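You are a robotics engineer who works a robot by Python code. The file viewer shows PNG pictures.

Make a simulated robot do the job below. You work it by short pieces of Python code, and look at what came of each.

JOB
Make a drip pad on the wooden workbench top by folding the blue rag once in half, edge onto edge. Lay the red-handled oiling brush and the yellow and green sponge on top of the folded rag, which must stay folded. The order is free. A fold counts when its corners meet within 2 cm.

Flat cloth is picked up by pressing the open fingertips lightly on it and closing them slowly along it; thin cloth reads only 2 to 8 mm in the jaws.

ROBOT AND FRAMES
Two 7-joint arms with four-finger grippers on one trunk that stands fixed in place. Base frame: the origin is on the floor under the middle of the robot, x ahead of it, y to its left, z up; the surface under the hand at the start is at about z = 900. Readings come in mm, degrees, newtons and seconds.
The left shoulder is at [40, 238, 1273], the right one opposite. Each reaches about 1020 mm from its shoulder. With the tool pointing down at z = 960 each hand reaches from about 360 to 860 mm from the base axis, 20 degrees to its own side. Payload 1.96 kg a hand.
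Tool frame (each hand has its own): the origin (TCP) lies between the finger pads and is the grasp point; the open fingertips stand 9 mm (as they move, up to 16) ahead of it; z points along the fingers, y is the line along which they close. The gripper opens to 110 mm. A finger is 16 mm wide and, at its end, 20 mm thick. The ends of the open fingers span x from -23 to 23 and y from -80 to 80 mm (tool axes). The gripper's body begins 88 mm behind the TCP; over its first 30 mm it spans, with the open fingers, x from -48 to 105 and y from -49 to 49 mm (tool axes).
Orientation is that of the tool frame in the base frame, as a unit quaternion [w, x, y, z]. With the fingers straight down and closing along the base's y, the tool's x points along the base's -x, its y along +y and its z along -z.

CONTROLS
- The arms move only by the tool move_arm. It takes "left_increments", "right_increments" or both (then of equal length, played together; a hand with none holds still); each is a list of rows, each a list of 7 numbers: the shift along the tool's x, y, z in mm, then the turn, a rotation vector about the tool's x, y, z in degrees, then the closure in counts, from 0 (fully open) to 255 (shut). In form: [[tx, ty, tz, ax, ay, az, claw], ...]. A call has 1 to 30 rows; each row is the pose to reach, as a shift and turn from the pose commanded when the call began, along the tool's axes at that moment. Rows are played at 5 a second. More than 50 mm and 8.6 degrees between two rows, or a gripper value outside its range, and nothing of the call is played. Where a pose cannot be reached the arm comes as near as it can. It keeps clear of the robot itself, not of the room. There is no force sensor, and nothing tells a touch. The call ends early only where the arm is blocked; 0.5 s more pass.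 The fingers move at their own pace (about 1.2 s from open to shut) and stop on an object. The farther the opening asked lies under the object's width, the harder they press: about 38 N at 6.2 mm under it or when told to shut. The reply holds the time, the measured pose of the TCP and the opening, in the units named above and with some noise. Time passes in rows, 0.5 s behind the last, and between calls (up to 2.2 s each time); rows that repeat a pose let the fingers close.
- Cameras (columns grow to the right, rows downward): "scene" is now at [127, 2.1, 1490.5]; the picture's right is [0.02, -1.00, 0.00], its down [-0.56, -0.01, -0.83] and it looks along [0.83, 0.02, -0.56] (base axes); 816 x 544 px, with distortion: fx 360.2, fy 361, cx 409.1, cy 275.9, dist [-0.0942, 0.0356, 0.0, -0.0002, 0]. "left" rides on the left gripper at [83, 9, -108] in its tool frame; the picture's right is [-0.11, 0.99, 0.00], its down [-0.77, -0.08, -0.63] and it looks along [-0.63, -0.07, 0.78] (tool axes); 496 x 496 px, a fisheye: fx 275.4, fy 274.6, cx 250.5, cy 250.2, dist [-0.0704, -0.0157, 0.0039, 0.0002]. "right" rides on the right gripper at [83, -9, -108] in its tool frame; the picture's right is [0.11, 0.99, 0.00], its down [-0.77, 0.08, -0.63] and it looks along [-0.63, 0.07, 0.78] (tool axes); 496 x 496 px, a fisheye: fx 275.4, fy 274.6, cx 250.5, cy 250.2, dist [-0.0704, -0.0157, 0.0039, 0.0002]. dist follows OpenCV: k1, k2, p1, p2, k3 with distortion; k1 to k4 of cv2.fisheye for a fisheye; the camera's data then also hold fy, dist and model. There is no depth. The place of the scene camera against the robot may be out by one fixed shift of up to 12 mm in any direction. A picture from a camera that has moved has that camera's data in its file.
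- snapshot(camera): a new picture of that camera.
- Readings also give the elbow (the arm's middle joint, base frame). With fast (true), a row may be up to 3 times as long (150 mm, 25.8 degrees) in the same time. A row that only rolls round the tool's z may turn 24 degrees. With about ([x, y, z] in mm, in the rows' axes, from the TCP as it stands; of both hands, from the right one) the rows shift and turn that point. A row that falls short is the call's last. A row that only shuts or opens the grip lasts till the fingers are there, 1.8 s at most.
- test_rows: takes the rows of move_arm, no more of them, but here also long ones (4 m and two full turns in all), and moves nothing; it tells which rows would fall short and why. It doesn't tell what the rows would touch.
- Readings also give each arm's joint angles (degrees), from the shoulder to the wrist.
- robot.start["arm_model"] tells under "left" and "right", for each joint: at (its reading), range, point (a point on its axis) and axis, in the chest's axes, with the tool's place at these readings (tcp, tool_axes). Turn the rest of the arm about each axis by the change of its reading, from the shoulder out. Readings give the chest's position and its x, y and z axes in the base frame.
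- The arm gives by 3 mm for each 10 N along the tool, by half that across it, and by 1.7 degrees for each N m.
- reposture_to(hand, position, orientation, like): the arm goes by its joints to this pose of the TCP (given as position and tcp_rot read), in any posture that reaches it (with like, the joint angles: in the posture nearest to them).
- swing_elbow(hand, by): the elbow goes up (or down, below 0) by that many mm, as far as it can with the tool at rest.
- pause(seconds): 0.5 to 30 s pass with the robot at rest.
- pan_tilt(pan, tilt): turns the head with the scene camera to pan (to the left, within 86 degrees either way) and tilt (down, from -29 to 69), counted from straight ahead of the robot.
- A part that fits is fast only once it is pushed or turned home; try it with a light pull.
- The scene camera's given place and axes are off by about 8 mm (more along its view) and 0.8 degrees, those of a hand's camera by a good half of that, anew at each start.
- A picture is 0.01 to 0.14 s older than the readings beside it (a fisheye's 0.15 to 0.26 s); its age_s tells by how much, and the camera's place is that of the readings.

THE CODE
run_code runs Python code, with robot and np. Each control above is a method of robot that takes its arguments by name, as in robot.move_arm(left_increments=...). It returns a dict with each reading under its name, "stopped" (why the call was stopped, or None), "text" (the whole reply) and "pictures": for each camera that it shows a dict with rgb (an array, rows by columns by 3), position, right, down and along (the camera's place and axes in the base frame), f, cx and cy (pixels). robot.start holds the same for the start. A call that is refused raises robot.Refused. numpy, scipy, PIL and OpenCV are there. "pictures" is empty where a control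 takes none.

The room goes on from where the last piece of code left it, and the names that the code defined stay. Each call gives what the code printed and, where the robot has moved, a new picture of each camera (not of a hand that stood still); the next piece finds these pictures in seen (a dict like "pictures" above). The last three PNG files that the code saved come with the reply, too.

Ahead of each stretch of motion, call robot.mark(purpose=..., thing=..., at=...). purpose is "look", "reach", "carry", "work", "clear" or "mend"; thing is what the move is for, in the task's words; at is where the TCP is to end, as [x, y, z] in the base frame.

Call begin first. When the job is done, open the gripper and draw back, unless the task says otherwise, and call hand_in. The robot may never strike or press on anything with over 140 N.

Request:
begin()

```text
The code runs in /workdir/runs/start0.
t: 0.0
left_position: [486.1, 208.1, 1128.7]
left_tcp_rot: [0.0, -0.051, 0.999, -0.001]
left_gripper_width: 109.7
left_joint angles: [97.4, 45.7, -85.8, 120.9, -120.0, 117.3, -137.7]
left_elbow: [368.3, 533.8, 1318.6]
right_position: [430.4, -122.7, 1178.6]
right_tcp_rot: [0.0, -0.049, 0.999, 0.0]
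right_gripper_width: 110.1
right_joint angles: [105.9, 35.3, -86.4, 125.7, -109.2, 113.3, -131.6]
right_elbow: [404.6, -469.9, 1380.6]
chest position: [0.1, 1.5, 1273.3]
chest axes: [[1.0, 0.0, 0.0], [0.0, 1.0, 0.0], [0.0, 0.0, 1.0]]
head pan, tilt: [1.1, 34.4]
at 0 s; pictures: scene, right, left
```

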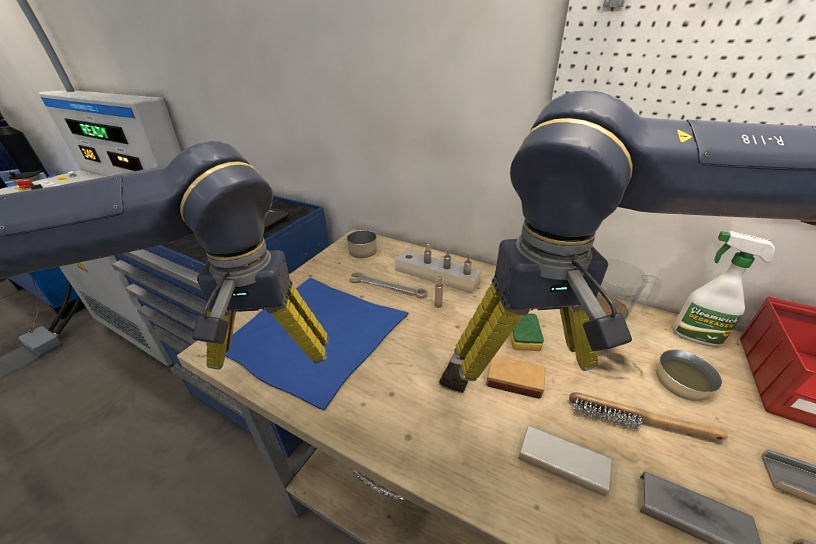

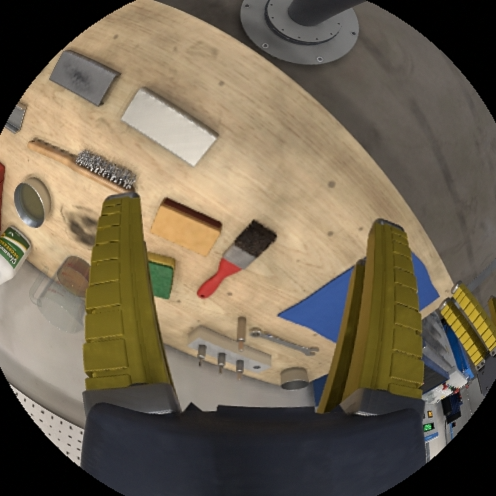

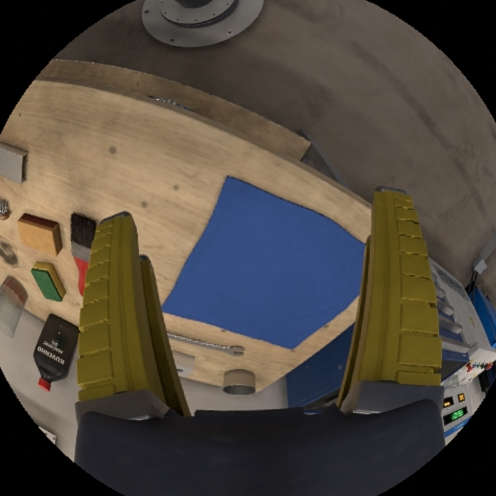

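```python
import numpy as np, cv2
from PIL import Image
s=robot.start
print(s.keys())
for k,v in s.items():
    if k not in('pictures','text'): print(k,v)
for c,p in s['pictures'].items():
    print(c,{k:(v if k!='rgb' else v.shape) for k,v in p.items()})
print([m for m in dir(robot) if not m.startswith('_')])
for c,p in s['pictures'].items():
    im=Image.fromarray(p['rgb']); im=im.resize((im.width*2,im.height*2),Image.LANCZOS); im.save(f'{c}0.png')
```

```text
dict_keys(['stopped', 'text', 't', 'left_position', 'left_tcp_rot', 'left_gripper_width', 'left_joint angles', 'left_elbow', 'right_position', 'right_tcp_rot', 'right_gripper_width', 'right_joint angles', 'right_elbow', 'chest position', 'chest axes', 'head pan, tilt', 'pictures', 'arm_model'])
stopped None
t 0.0
left_position [486.1, 208.1, 1128.7]
left_tcp_rot [0.0, -0.051, 0.999, -0.001]
left_gripper_width 109.7
left_joint angles [97.4, 45.7, -85.8, 120.9, -120.0, 117.3, -137.7]
left_elbow [368.3, 533.8, 1318.6]
right_position [430.4, -122.7, 1178.6]
right_tcp_rot [0.0, -0.049, 0.999, 0.0]
right_gripper_width 110.1
right_joint angles [105.9, 35.3, -86.4, 125.7, -109.2, 113.3, -131.6]
right_elbow [404.6, -469.9, 1380.6]
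chest position [0.1, 1.5, 1273.3]
chest axes [[1.0, 0.0, 0.0], [0.0, 1.0, 0.0], [0.0, 0.0, 1.0]]
head pan, tilt [1.1, 34.4]
arm_model {'left': {'at': [97.37, 45.66, -85.83, 120.85, -120.02, 117.3, -137.73], 'range': [[-66.0, 170.0], [-23.0, 147.0], [-147.0, 147.0], [2.0, 144.0], [-164.0, 164.0], [-164.0, 164.0], [-172.0, 172.0]], 'point': [[40.0, 161.1, 0.0], [40.0, 238.3, 0.0], [132.0, 333.3, 11.9], [369.8, 531.7, 45.1], [428.2, 434.1, 60.8], [485.1, 208.7, 82.9], [485.0, 208.6, 27.9]], 'axis': [[0.0, -1.0, 0.0], [-0.1283, 0.0, 0.9917], [-0.6932, -0.7152, -0.0897], [0.1796, -0.0509, -0.9824], [-0.2438, 0.9652, -0.0946], [0.5148, 0.6971, 0.499], [0.0008, 0.0011, 1.0]], 'slides': [False, False, False, False, False, False, False], 'tcp': [484.9, 208.4, -144.9], 'tool_axes': [[-0.9948, -0.1014, 0.0009], [-0.1014, 0.9948, -0.001], [-0.0008, -0.0011, -1.0]]}, 'right': {'at': [105.9, 35.29, -86.37, 125.66, -109.17, 113.3, -131.57], 'range': [[-66.0, 170.0], [-23.0, 147.0], [-147.0, 147.0], [2.0, 144.0], [-164.0, 164.0], [-164.0, 164.0], [-172.0, 172.0]], 'point': [[40.0, -161.1, 0.0], [40.0, -238.3, 0.0], [144.2, -315.0, 29.7], [405.2, -467.0, 106.2], [434.3, -357.1, 121.6], [429.3, -123.8, 132.7], [429.3, -123.8, 77.7]], 'axis': [[0.0, -1.0, 0.0], [0.2739, 0.0, -0.9618], [0.785, -0.5777, 0.2235], [-0.3085, -0.0517, 0.9498], [-0.0213, 0.9986, 0.0475], [-0.7008, 0.5097, -0.4992], [-0.0006, 0.001, -1.0]], 'slides': [False, False, False, False, False, False, False], 'tcp': [429.2, -123.6, -95.2], 'tool_axes': [[-0.9953, -0.0968, 0.0005], [-0.0968, 0.9953, 0.0011], [-0.0006, 0.001, -1.0]]}}
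scene {'position': array([ 127. ,    2.1, 1490.5]), 'right': array([ 0.02  , -0.9998,  0.    ]), 'down': array([-0.5644, -0.0113, -0.8254]), 'along': array([ 0.8253,  0.0165, -0.5645]), 'f': 360.2, 'cx': 409.1, 'cy': 275.9, 'fy': 361.0, 'dist': array([-0.0942,  0.0356,  0.    , -0.0002,  0.    ]), 'model': 'radial', 'age_s': 0.084, 'rgb': (544, 816, 3)}
right {'position': array([ 347.4, -141.5, 1286.3]), 'right': array([-2.026e-01,  9.792e-01, -2.000e-04]), 'down': array([0.7611, 0.1575, 0.6292]), 'along': array([ 0.6162,  0.1273, -0.7772]), 'f': 275.4, 'cx': 250.5, 'cy': 250.2, 'fy': 274.6, 'dist': array([-0.0704, -0.0157,  0.0039,  0.0002]), 'model': 'fisheye', 'age_s': 0.156, 'rgb': (496, 496, 3)}
left {'position': array([ 400.2,  207.3, 1236.8]), 'right': array([ 4.4e-03,  1.0e+00, -2.0e-04]), 'down': array([ 0.7775, -0.0034,  0.6288]), 'along': array([ 0.6289, -0.003 , -0.7775]), 'f': 275.4, 'cx': 250.5, 'cy': 250.2, 'fy': 274.6, 'dist': array([-0.0704, -0.0157,  0.0039,  0.0002]), 'model': 'fisheye', 'age_s': 0.172, 'rgb': (496, 496, 3)}
['Refused', 'start']
at 0 s; pictures: scene0.png, right0.png, left0.png
```

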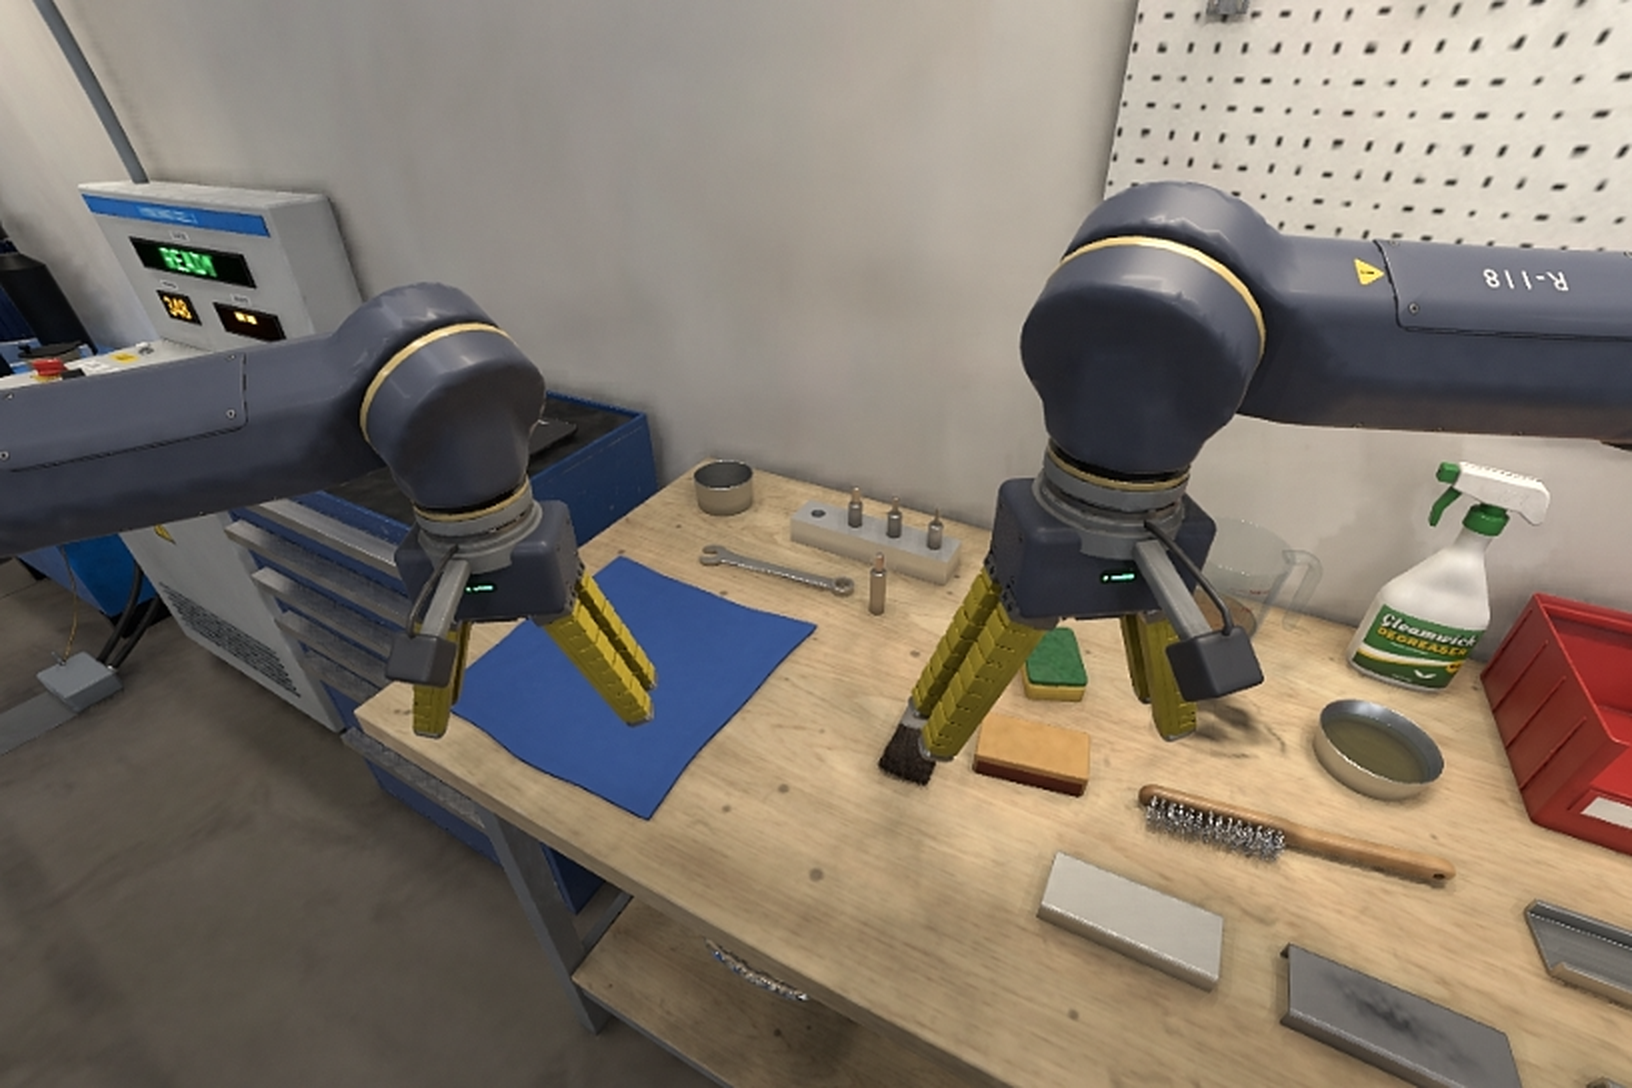

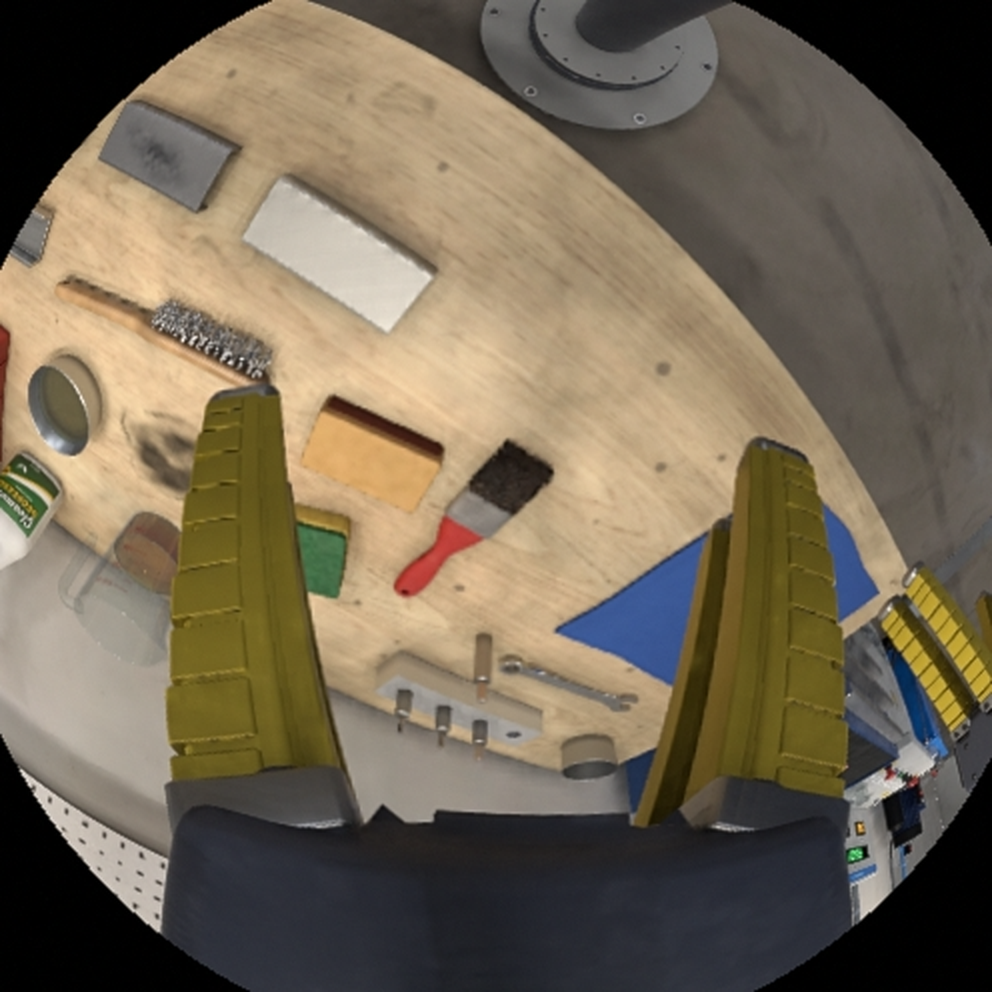

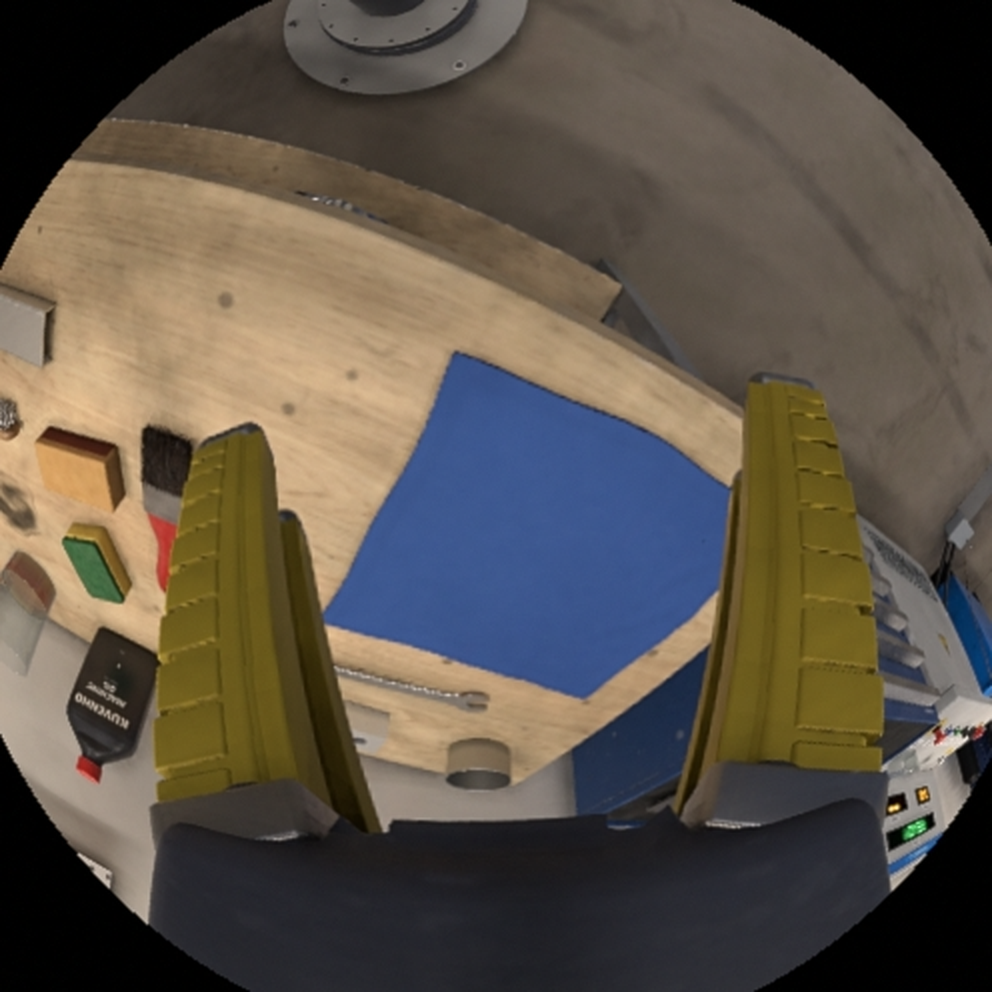

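```python
from scipy.spatial.transform import Rotation as Rot
def ray(p,u,v):
    K=np.array([[p['f'],0,p['cx']],[0,p.get('fy',p['f']),p['cy']],[0,0,1.]])
    pt=np.array([[[u,v]]],float)
    if p['model']=='fisheye':
        xd=(u-p['cx'])/p['f']; yd=(v-p['cy'])/p['fy']; td=np.hypot(xd,yd); k=p['dist']; t=td
        for _ in range(30):
            t=td/(1+k[0]*t**2+k[1]*t**4+k[2]*t**6+k[3]*t**8)
        d=np.array([np.sin(t)*xd/td,np.sin(t)*yd/td,np.cos(t)])
    else:
        x,y=cv2.undistortPointsIter(pt,K,np.array(p['dist'],float),None,None,(3,100,1e-9))[0,0]; d=np.array([x,y,1.])
    d=d[0]*np.array(p['right'])+d[1]*np.array(p['down'])+d[2]*np.array(p['along'])
    return np.array(p['position'],float),d/np.linalg.norm(d)
def onz(p,u,v,z=900):
    o,d=ray(p,u,v); return o+d*(z-o[2])/d[2]
def proj(p,P):
    P=np.atleast_2d(np.array(P,float))-p['position']
    c=np.stack([P@p['right'],P@p['down'],P@p['along']],1)
    k=p['dist']
    if p['model']=='fisheye':
        r=np.hypot(c[:,0],c[:,1]); t=np.arctan2(r,c[:,2]); td=t*(1+k[0]*t**2+k[1]*t**4+k[2]*t**6+k[3]*t**8)
        x=td*c[:,0]/r; y=td*c[:,1]/r
    else:
        x=c[:,0]/c[:,2]; y=c[:,1]/c[:,2]; r2=x*x+y*y; f=1+k[0]*r2+k[1]*r2**2+k[4]*r2**3
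        x,y=x*f+2*k[2]*x*y+k[3]*(r2+2*x*x), y*f+k[2]*(r2+2*y*y)+2*k[3]*x*y
    return np.stack([p['cx']+p['f']*x,p['cy']+p['fy']*y],1)
def tri(obs):
    A=np.zeros((3,3));b=np.zeros(3);rs=[]
    for p,u,v in obs:
        o,d=ray(p,u,v);M=np.eye(3)-np.outer(d,d);A+=M;b+=M@o;rs.append((o,M))
    X=np.linalg.solve(A,b); return X,[float(np.linalg.norm(M@(X-o))) for o,M in rs]
np.set_printoptions(precision=1,suppress=True)
S0,R0,L0=[s['pictures'][k] for k in('scene','right','left')]
def h(x): return (x+0.5)/2-0.5
pts={
'A near-right':[(S0,647,819),(L0,456,351)],
'B far-right':[(S0,816,626),(L0,325,622),(R0,556,630)],
'C far-left':[(S0,622,557),(L0,586,698)],
'D near-left':[(R0,879,593)],
'knot1':[(S0,816,875),(L0,226,300),(R0,663,369)],
'knot2':[(S0,783,789),(L0,289,408),(R0,660,467)],
'knot3':[(S0,726,808),(L0,352,374),(R0,722,457)],
'knot4':[(S0,1073,1015),(R0,443,167)],
'sponge':[(S0,1086,684),(L0,64,540)],
'brushtip':[(R0,402,592)],
}
for n,o in pts.items():
    o=[(p,h(u),h(v)) for p,u,v in o]
    print(n,[onz(*a) for a in o], tri(o) if len(o)>1 else '')
def ortho(p,x0,x1,y0,y1,z=900,sc=2):
    # top view: up=+x, left=+y
    xs=np.arange(x1,x0,-1/sc); ys=np.arange(y1,y0,-1/sc)
    X,Y=np.meshgrid(xs,ys,indexing='ij'); P=np.stack([X.ravel(),Y.ravel(),np.full(X.size,z)],1)
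    uv=proj(p,P).astype(np.float32)
    im=cv2.remap(p['rgb'],uv[:,0].reshape(X.shape),uv[:,1].reshape(X.shape),cv2.INTER_CUBIC)
    im=np.ascontiguousarray(im)
    for x in range(int(np.ceil(x0/50)*50),int(x1),50):
        r=int((x1-x)*sc); cv2.line(im,(0,r),(12,r),(255,255,255),1); cv2.putText(im,str(x),(14,r+4),0,0.45,(255,255,0),1)
        for y in range(int(np.ceil(y0/50)*50),int(y1),50):
            c=int((y1-y)*sc); cv2.drawMarker(im,(c,r),(255,255,255),0,5,1)
    for y in range(int(np.ceil(y0/50)*50),int(y1),50):
        c=int((y1-y)*sc); cv2.line(im,(c,0),(c,12),(255,255,255),1); cv2.putText(im,str(y),(c-12,26),0,0.45,(255,255,0),1)
    return im
for n,p in(('S',S0),('L',L0),('R',R0)):
    Image.fromarray(ortho(p,250,1000,-400,600,sc=1.2)).save(f'o{n}.png')
```

```text
A near-right [array([537.6, 174. , 900. ]), array([544.4, 176.4, 900. ])] (array([547.5, 176.5, 888.7]), [1.9545274206084244, 1.9545274206084133])
B far-right [array([825.5,  19.5, 900. ]), array([833.8,  22.3, 900. ]), array([828.9,  22.1, 900. ])] (array([831. ,  21.7, 898.7]), [3.249820919875303, 2.9545832810506303, 1.1180414353238837])
C far-left [array([972.6, 303.9, 900. ]), array([982.3, 307.4, 900. ])] (array([970.7, 304.2, 904.1]), [2.658691579826486, 2.6586915798266966])
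D near-left [array([709.6, 474.9, 900. ])] 
knot1 [array([484. ,  11.6, 900. ]), array([491.3,  14.9, 900. ]), array([495.1,  20.1, 900. ])] (array([489.9,  15.2, 901. ]), [6.648706941214068, 1.0683795141812455, 5.736204435081169])
knot2 [array([576.2,  46.4, 900. ]), array([583.3,  49.1, 900. ]), array([587. ,  51.9, 900. ])] (array([582.4,  48.8, 899.8]), [5.319946503535471, 0.9240827360060042, 4.454569807893492])
knot3 [array([552.5, 100. , 900. ]), array([558.7, 102.9, 900. ]), array([562.9, 107.1, 900. ])] (array([557.6, 102.7, 901. ]), [5.278233857415243, 0.7670131609368096, 4.611344471651684])
knot4 [array([ 367.3, -188.2,  900. ]), array([ 374.7, -176.5,  900. ])] (array([ 370.8, -182.2,  900.8]), [6.884469705299584, 6.8844697052996])
sponge [array([ 726.4, -296.3,  900. ]), array([ 731.5, -324.4,  900. ])] (array([ 705.7, -285.3,  923.3]), [2.0665708311646123, 2.0665708311647046])
brushtip [array([ 798.8, -157.2,  900. ])]
at 0 s; pictures: oS.png, oL.png, oR.png
```

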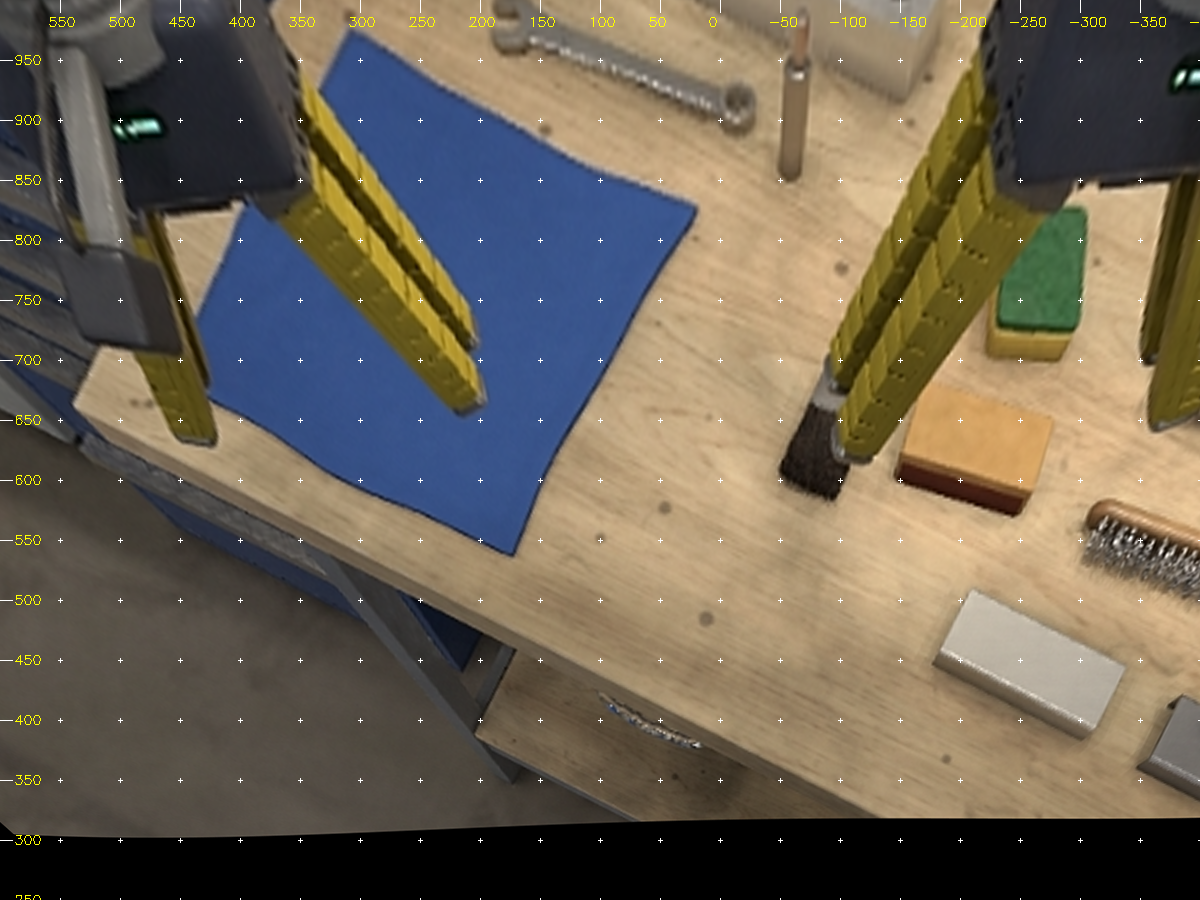

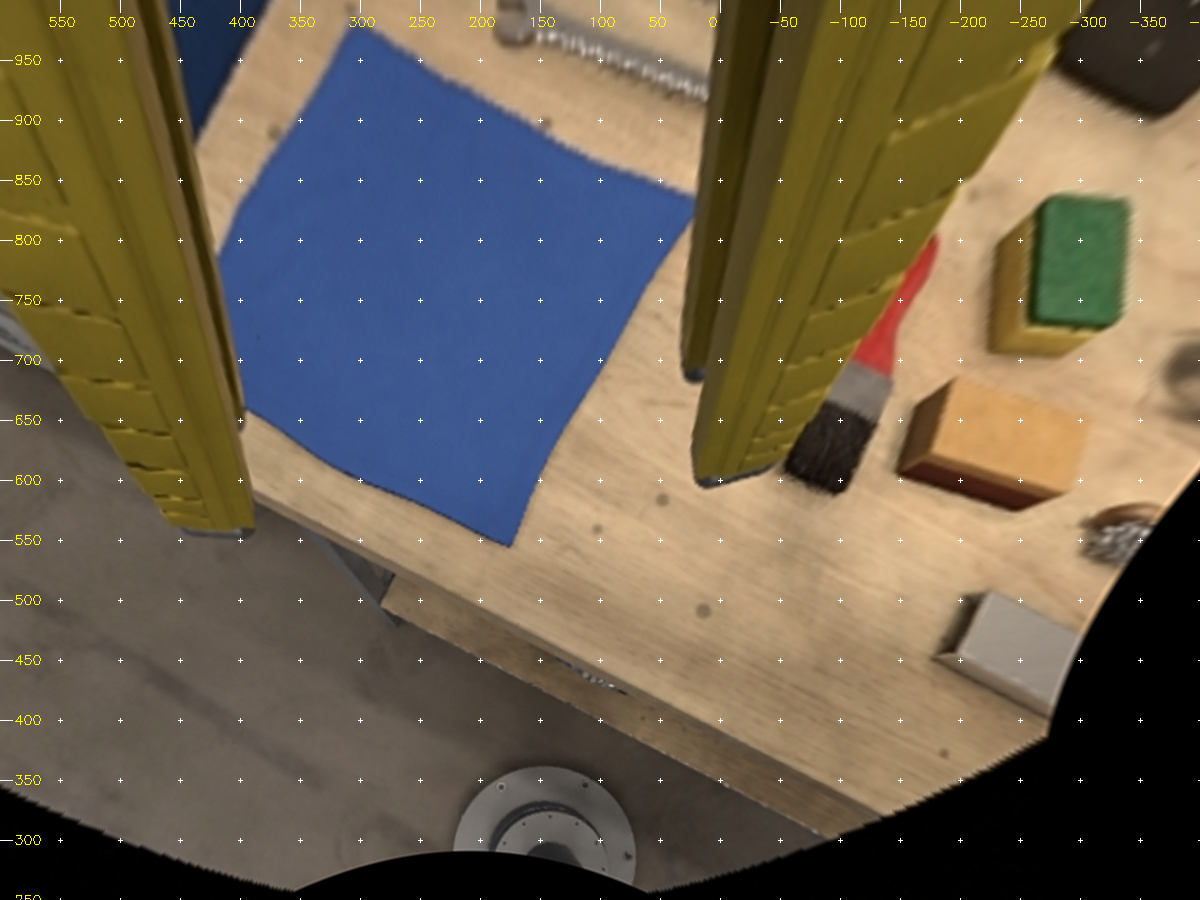

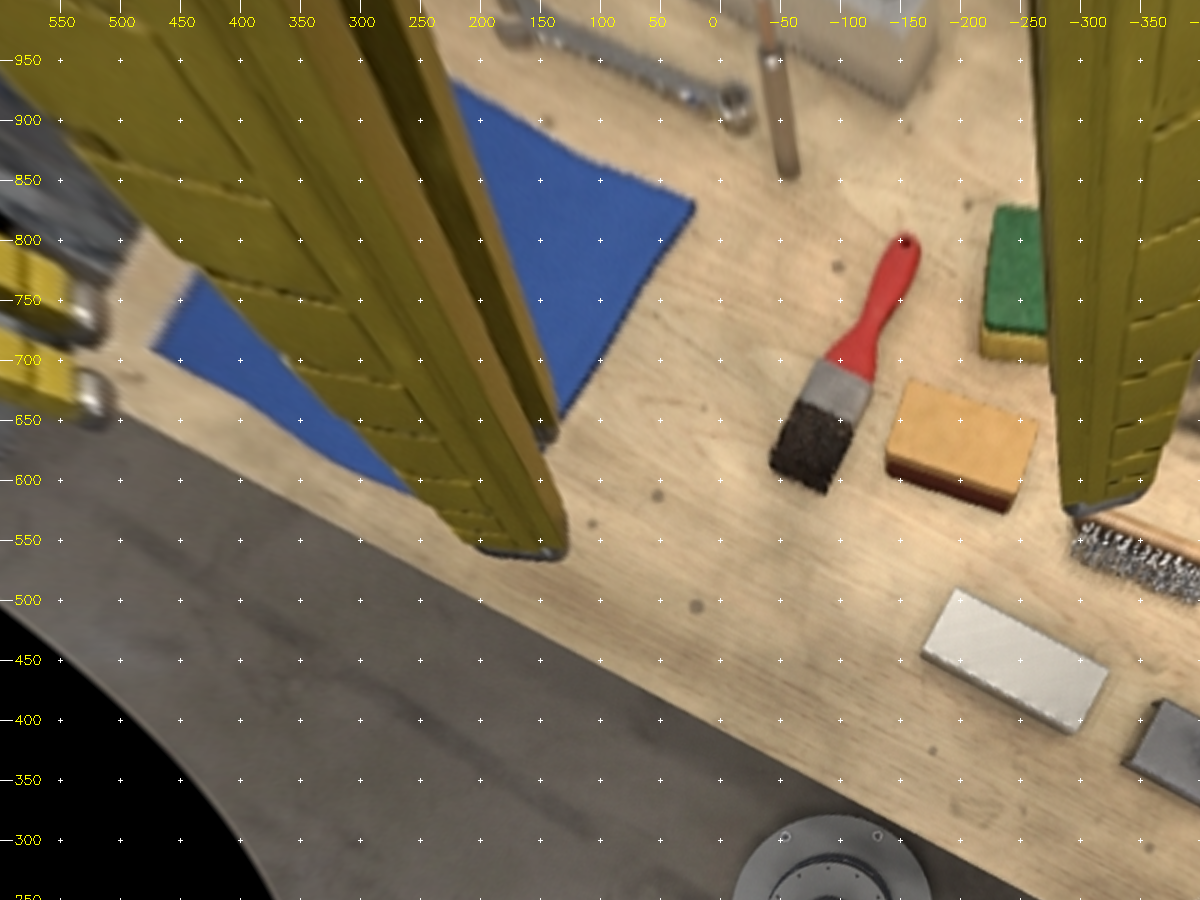

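```python
from scipy.spatial.transform import Slerp
def q2R(q): return Rot.from_quat([q[1],q[2],q[3],q[0]])
cmd={hd:[np.array(s[hd+'_position'],float),q2R(s[hd+'_tcp_rot']),0] for hd in('left','right')}
def Rdown(az,tilt=0,tdir=0):
    # tool x at azimuth az (deg), fingers down; then fingers leaned by tilt toward azimuth tdir
    a=np.radians(az); x=np.array([np.cos(a),np.sin(a),0]); z=np.array([0,0,-1.]); y=np.cross(z,x)
    R=Rot.from_matrix(np.stack([x,y,z],1)); t=np.radians(tdir)
    return Rot.from_rotvec(np.radians(tilt)*np.array([np.sin(t),-np.cos(t),0]))*R
def rows(hd,poses):
    p0,R0_,_=cmd[hd]; out=[]
    for p,R,c in poses:
        out.append([float(a) for a in list(R0_.inv().apply(np.array(p,float)-p0))+list(np.degrees((R0_.inv()*R).as_rotvec()))]+[int(round(c))])
    return out
A=np.array([543,176,900.]);B=np.array([830,22,900.]);C=np.array([978,306,900.]);D=np.array([704,468,900.])
v=(D-A)/np.linalg.norm(D-A); u=np.array([v[1],-v[0],0]); Z=np.array([0,0,1.])
print(u*100,v*100,np.degrees(np.arctan2(v[1],v[0])))
azv=np.degrees(np.arctan2(v[1],v[0]))
gA=A+u*18+v*27; gD=D+u*18-v*27
def T(hd,poses):
    r=robot.test_rows(**{hd+'_increments':rows(hd,poses)}); print(hd,r['text'])
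for hd,g,az in(('left',gD,azv+180),('right',gA,azv),('right',gA,azv+180)):
    R=Rdown(az)
    T(hd,[(g+Z*70,R,150),(g+Z*14,R,150),(g-u*50+Z*170,R,255),(g+u*80+Z*120,R,255),(g+u*140+Z*25,R,255),(g+u*160+Z*25,R,255),(g+u*180+Z*25,R,255)])
im=Image.fromarray(L0['rgb']).crop((80,170,200,290)).resize((720,720),Image.BICUBIC); im.save('a.png')
im=Image.fromarray(S0['rgb']).crop((420,270,640,400)).resize((1320,780),Image.BICUBIC); im.save('b.png')
```

```text
[ 87.6 -48.3   0. ] [48.3 87.6  0. ] 61.12898209892699
left left hand would fall short: row 5, 6, 7 (row 5: the arm is stretched; short by 36.0 mm and 0.0 degrees; no clear posture reaches the last pose from here)
right right hand would fall short: row 1, 2, 3, 4 (row 1: the arm would meet the other arm; short by 99.0 mm and 31.0 degrees; another posture of the arm reaches the last pose)
right right hand would fall short: row 1, 2, 3, 4, 5, 6, 7 (row 1: the arm would meet the other arm; short by 101.0 mm and 14.0 degrees; another posture of the arm reaches the last pose)
at 0 s; pictures: scene, a.png, b.png
```

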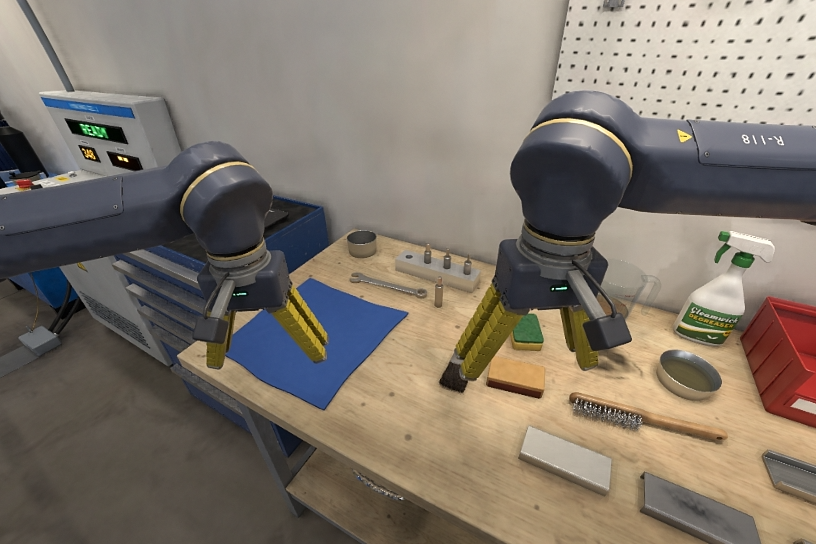

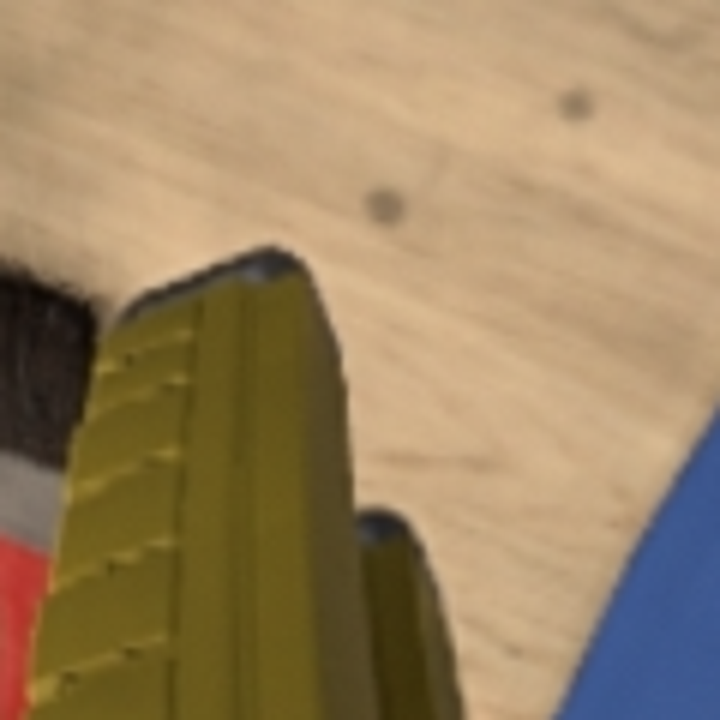

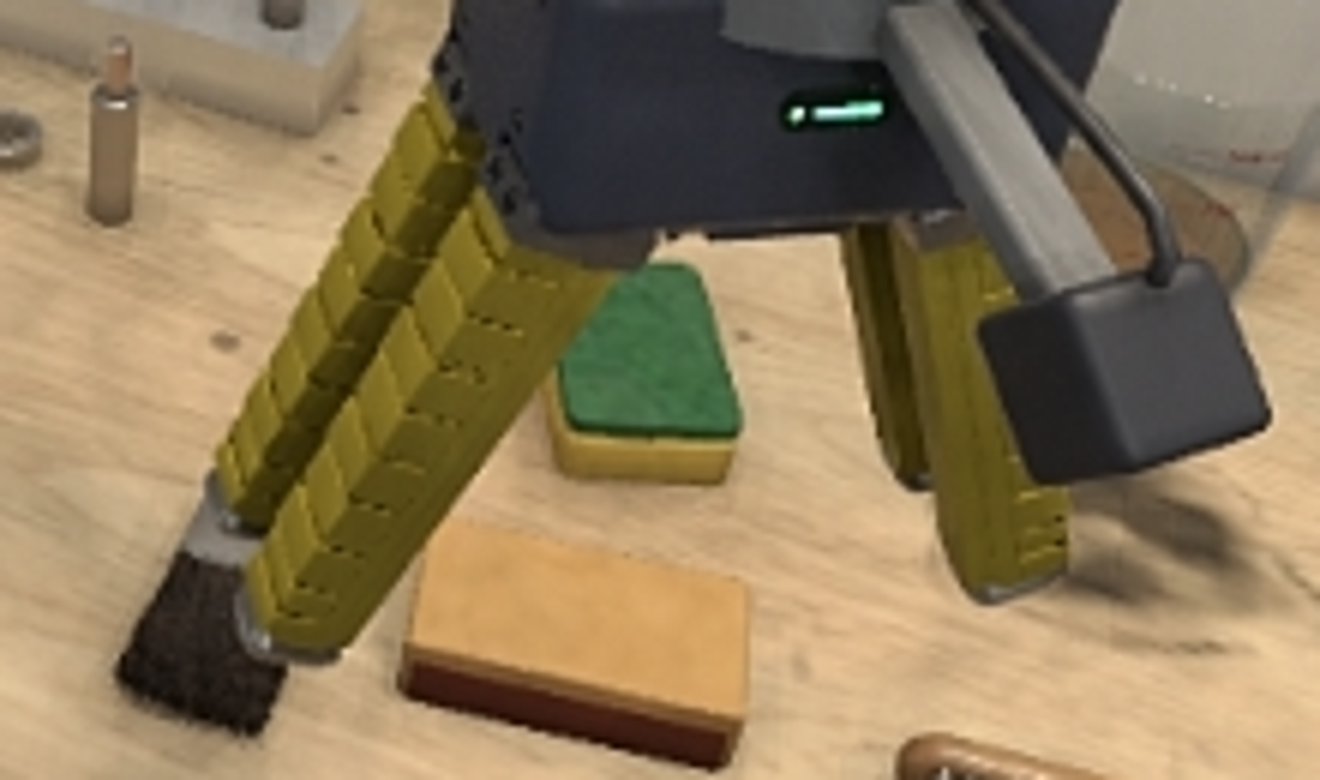

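```python
def T2(PL,PR):
    r=robot.test_rows(left_increments=rows('left',PL),right_increments=rows('right',PR)); print(r['text'])
for azr in (azv,azv+180):
  for tl in (0,10,15,20,25):
    out=[]
    for hd,g,az,t in(('left',gD,azv+180,tl),('right',gA,azr,0)):
        R=Rdown(az); R2=Rdown(az,t,azv-90)
        out.append([(g+Z*70,R,150),(g+Z*14,R,150),(g-u*50+Z*170,R,255),(g+u*80+Z*120,R2,255),(g+u*120+Z*25,R2,255),(g+u*140+Z*25,R2,255),(g+u*160+Z*25,R2,255),(g+u*180+Z*25,R2,255)])
    print(round(azr),tl,end=': '); T2(*out)
```

```text
61 0: left hand would fall short: row 5, 6, 7, 8 (row 5: the arm is stretched; short by 8.0 mm and 0.0 degrees; no clear posture reaches the last pose from here)
61 10: left hand would fall short: row 7, 8 (row 7: the arm is stretched; short by 6.0 mm and 0.0 degrees; no clear posture reaches the last pose from here; it does with the tool turned by [8.0, -29.0, 4.0] degrees about the base axes)
61 15: left hand would fall short: row 8 (row 8: the arm is stretched; short by 7.0 mm and 0.0 degrees; no clear posture reaches the last pose from here; it does with the tool turned by [-14.0, -26.0, 0.0] degrees about the base axes)
61 20: every row is in reach
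61 25: every row is in reach
241 0: left hand would fall short: row 5, 6, 7, 8 (row 5: the arm is stretched; short by 6.0 mm and 0.0 degrees; no clear posture reaches the last pose from here)
right hand would fall short: row 1, 2, 3, 4, 5, 6, 7, 8 (row 1: joint 7 at its end (1 is at the shoulder); short by 65.0 mm and 9.0 degrees; another posture of the arm reaches the last pose)
241 10: left hand would fall short: row 7, 8 (row 7: the arm is stretched; short by 6.0 mm and 0.0 degrees; no clear posture reaches the last pose from here; it does with the tool turned by [8.0, -29.0, 4.0] degrees about the base axes)
right hand would fall short: row 1, 2, 3, 4, 5, 6, 7, 8 (row 1: joint 7 at its end (1 is at the shoulder); short by 65.0 mm and 9.0 degrees; another posture of the arm reaches the last pose)
241 15: left hand would fall short: row 8 (row 8: the arm is stretched; short by 7.0 mm and 0.0 degrees; no clear posture reaches the last pose from here; it does with the tool turned by [-14.0, -26.0, 0.0] degrees about the base axes)
right hand would fall short: row 1, 2, 3, 4, 5, 6, 7, 8 (row 1: joint 7 at its end (1 is at the shoulder); short by 65.0 mm and 9.0 degrees; another posture of the arm reaches the last pose)
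241 20: right hand would fall short: row 1, 2, 3, 4, 5, 6, 7, 8 (row 1: joint 7 at its end (1 is at the shoulder); short by 65.0 mm and 9.0 degrees; another posture of the arm reaches the last pose)
241 25: right hand would fall short: row 1, 2, 3, 4, 5, 6, 7, 8 (row 1: joint 7 at its end (1 is at the shoulder); short by 65.0 mm and 9.0 degrees; another posture of the arm reaches the last pose)
at 0 s; pictures: scene
```

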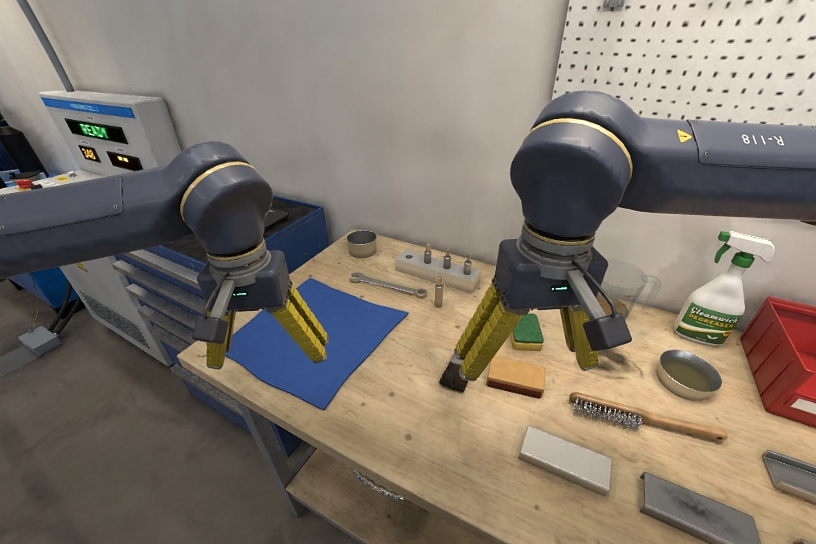

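```python
last={}
def ease(t): return t*t*(3-2*t)*0.6+0.4*t
def line(hd,p,R=None,c=None,n=10,start=None,e=ease):
    p0,R0_,c0=start if start is not None else cmd[hd]
    R=R0_ if R is None else R; c=c0 if c is None else c
    sl=Slerp([0,1],Rot.concatenate([R0_,R]))
    return [(p0+(np.array(p,float)-p0)*e(i/n),sl(min(1,e(i/n))),c0+(c-c0)*e(i/n)) for i in range(1,n+1)]
def go(L=None,R=None,test=True,**kw):
    global last
    a={}
    if L: a['left_increments']=rows('left',L)
    if R: a['right_increments']=rows('right',R)
    if test:
        t=robot.test_rows(**a)['text']
        if 'every row is in reach' not in t: print('NOT MOVED:',t); return None
    r=robot.move_arm(**a,**kw); last=r
    for hd,P in(('left',L),('right',R)):
        if P:
            cmd[hd]=[np.array(P[-1][0],float),P[-1][1],int(round(P[-1][2]))]
            m=np.array(r[hd+'_position']); 
            print(hd,'cmd',cmd[hd][0],'meas',m,'d',m-cmd[hd][0],'rot',np.degrees((q2R(r[hd+'_tcp_rot'])*cmd[hd][1].inv()).as_rotvec()),'w',r[hd+'_gripper_width'],'j',r[hd+'_joint angles'])
    print('stopped',r['stopped'],'t',r['t'])
    return r
RL=Rdown(azv+180); RR=Rdown(azv)
robot.mark(purpose='reach',thing='blue rag',at=[float(a) for a in gD+Z*14])
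r=go(line('left',gD+Z*60,RL,145,n=20),line('right',gA+Z*60,RR,145,n=20))
```

```text
left cmd [706.7 435.7 960. ] meas [705.  436.2 960.2] d [-1.7  0.5  0.2] rot [ 0.2 -0.1  0.1] w 54.0 j [81.8, 44.8, -88.3, 65.8, -125.2, 101.1, -129.1]
right cmd [571.8 191.  960. ] meas [570.8 190.6 959.4] d [-1.  -0.4 -0.6] rot [ 0.   0.2 -0.3] w 48.3 j [76.9, -9.0, -83.9, 68.9, -142.3, 113.6, -21.4]
stopped None t 4.9
at 5 s; pictures: scene, right, left
```

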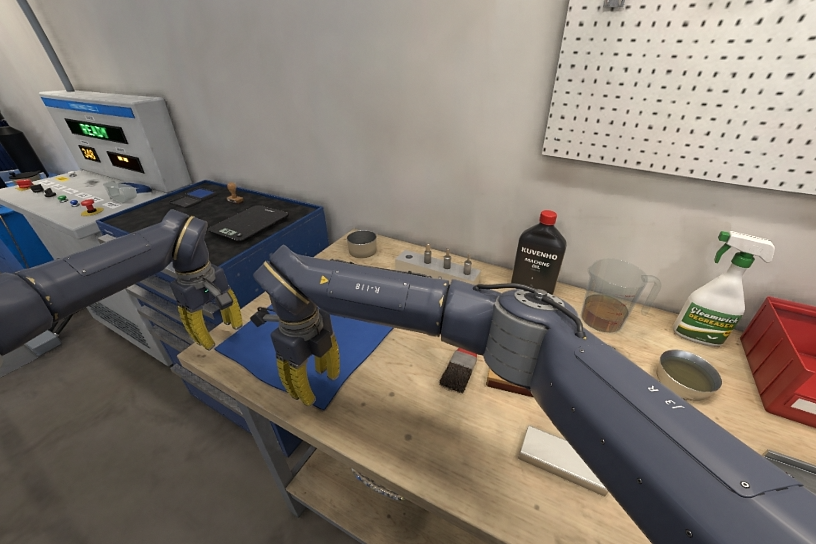

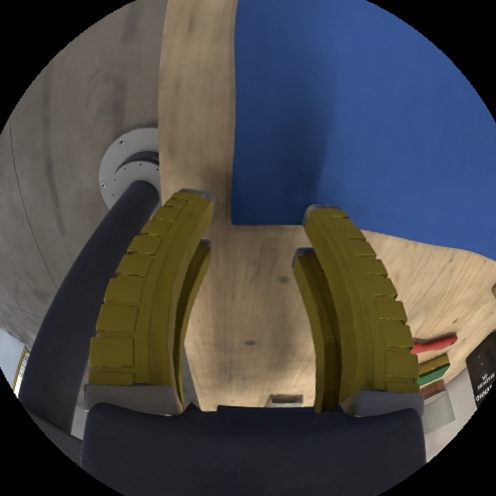

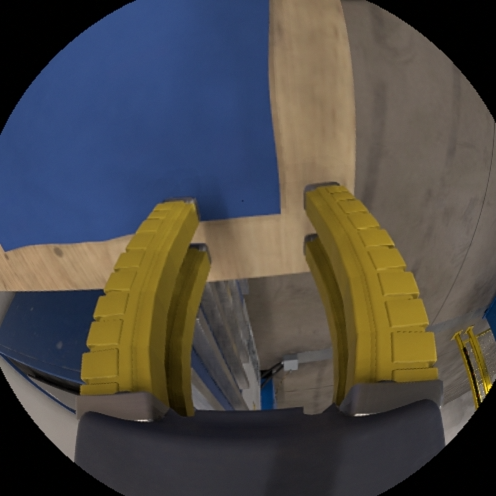

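```python
def snap(c):
    r=robot.snapshot(camera=c); return r['pictures'][c],r
L1,r1=snap('left'); R1,r2=snap('right'); S1,_=snap('scene')
print(r2['text'])
def big(p,name,box=None,k=2):
    im=Image.fromarray(p['rgb'])
    if box: im=im.crop(box)
    im.resize((im.width*k,im.height*k),Image.BICUBIC).save(name)
big(L1,'a.png',(140,150,380,310),5); big(R1,'b.png',(140,150,380,310),5); big(S1,'c.png',(160,270,420,430),5)
```

```text
taken
at 5 s; pictures: a.png, b.png, c.png
```

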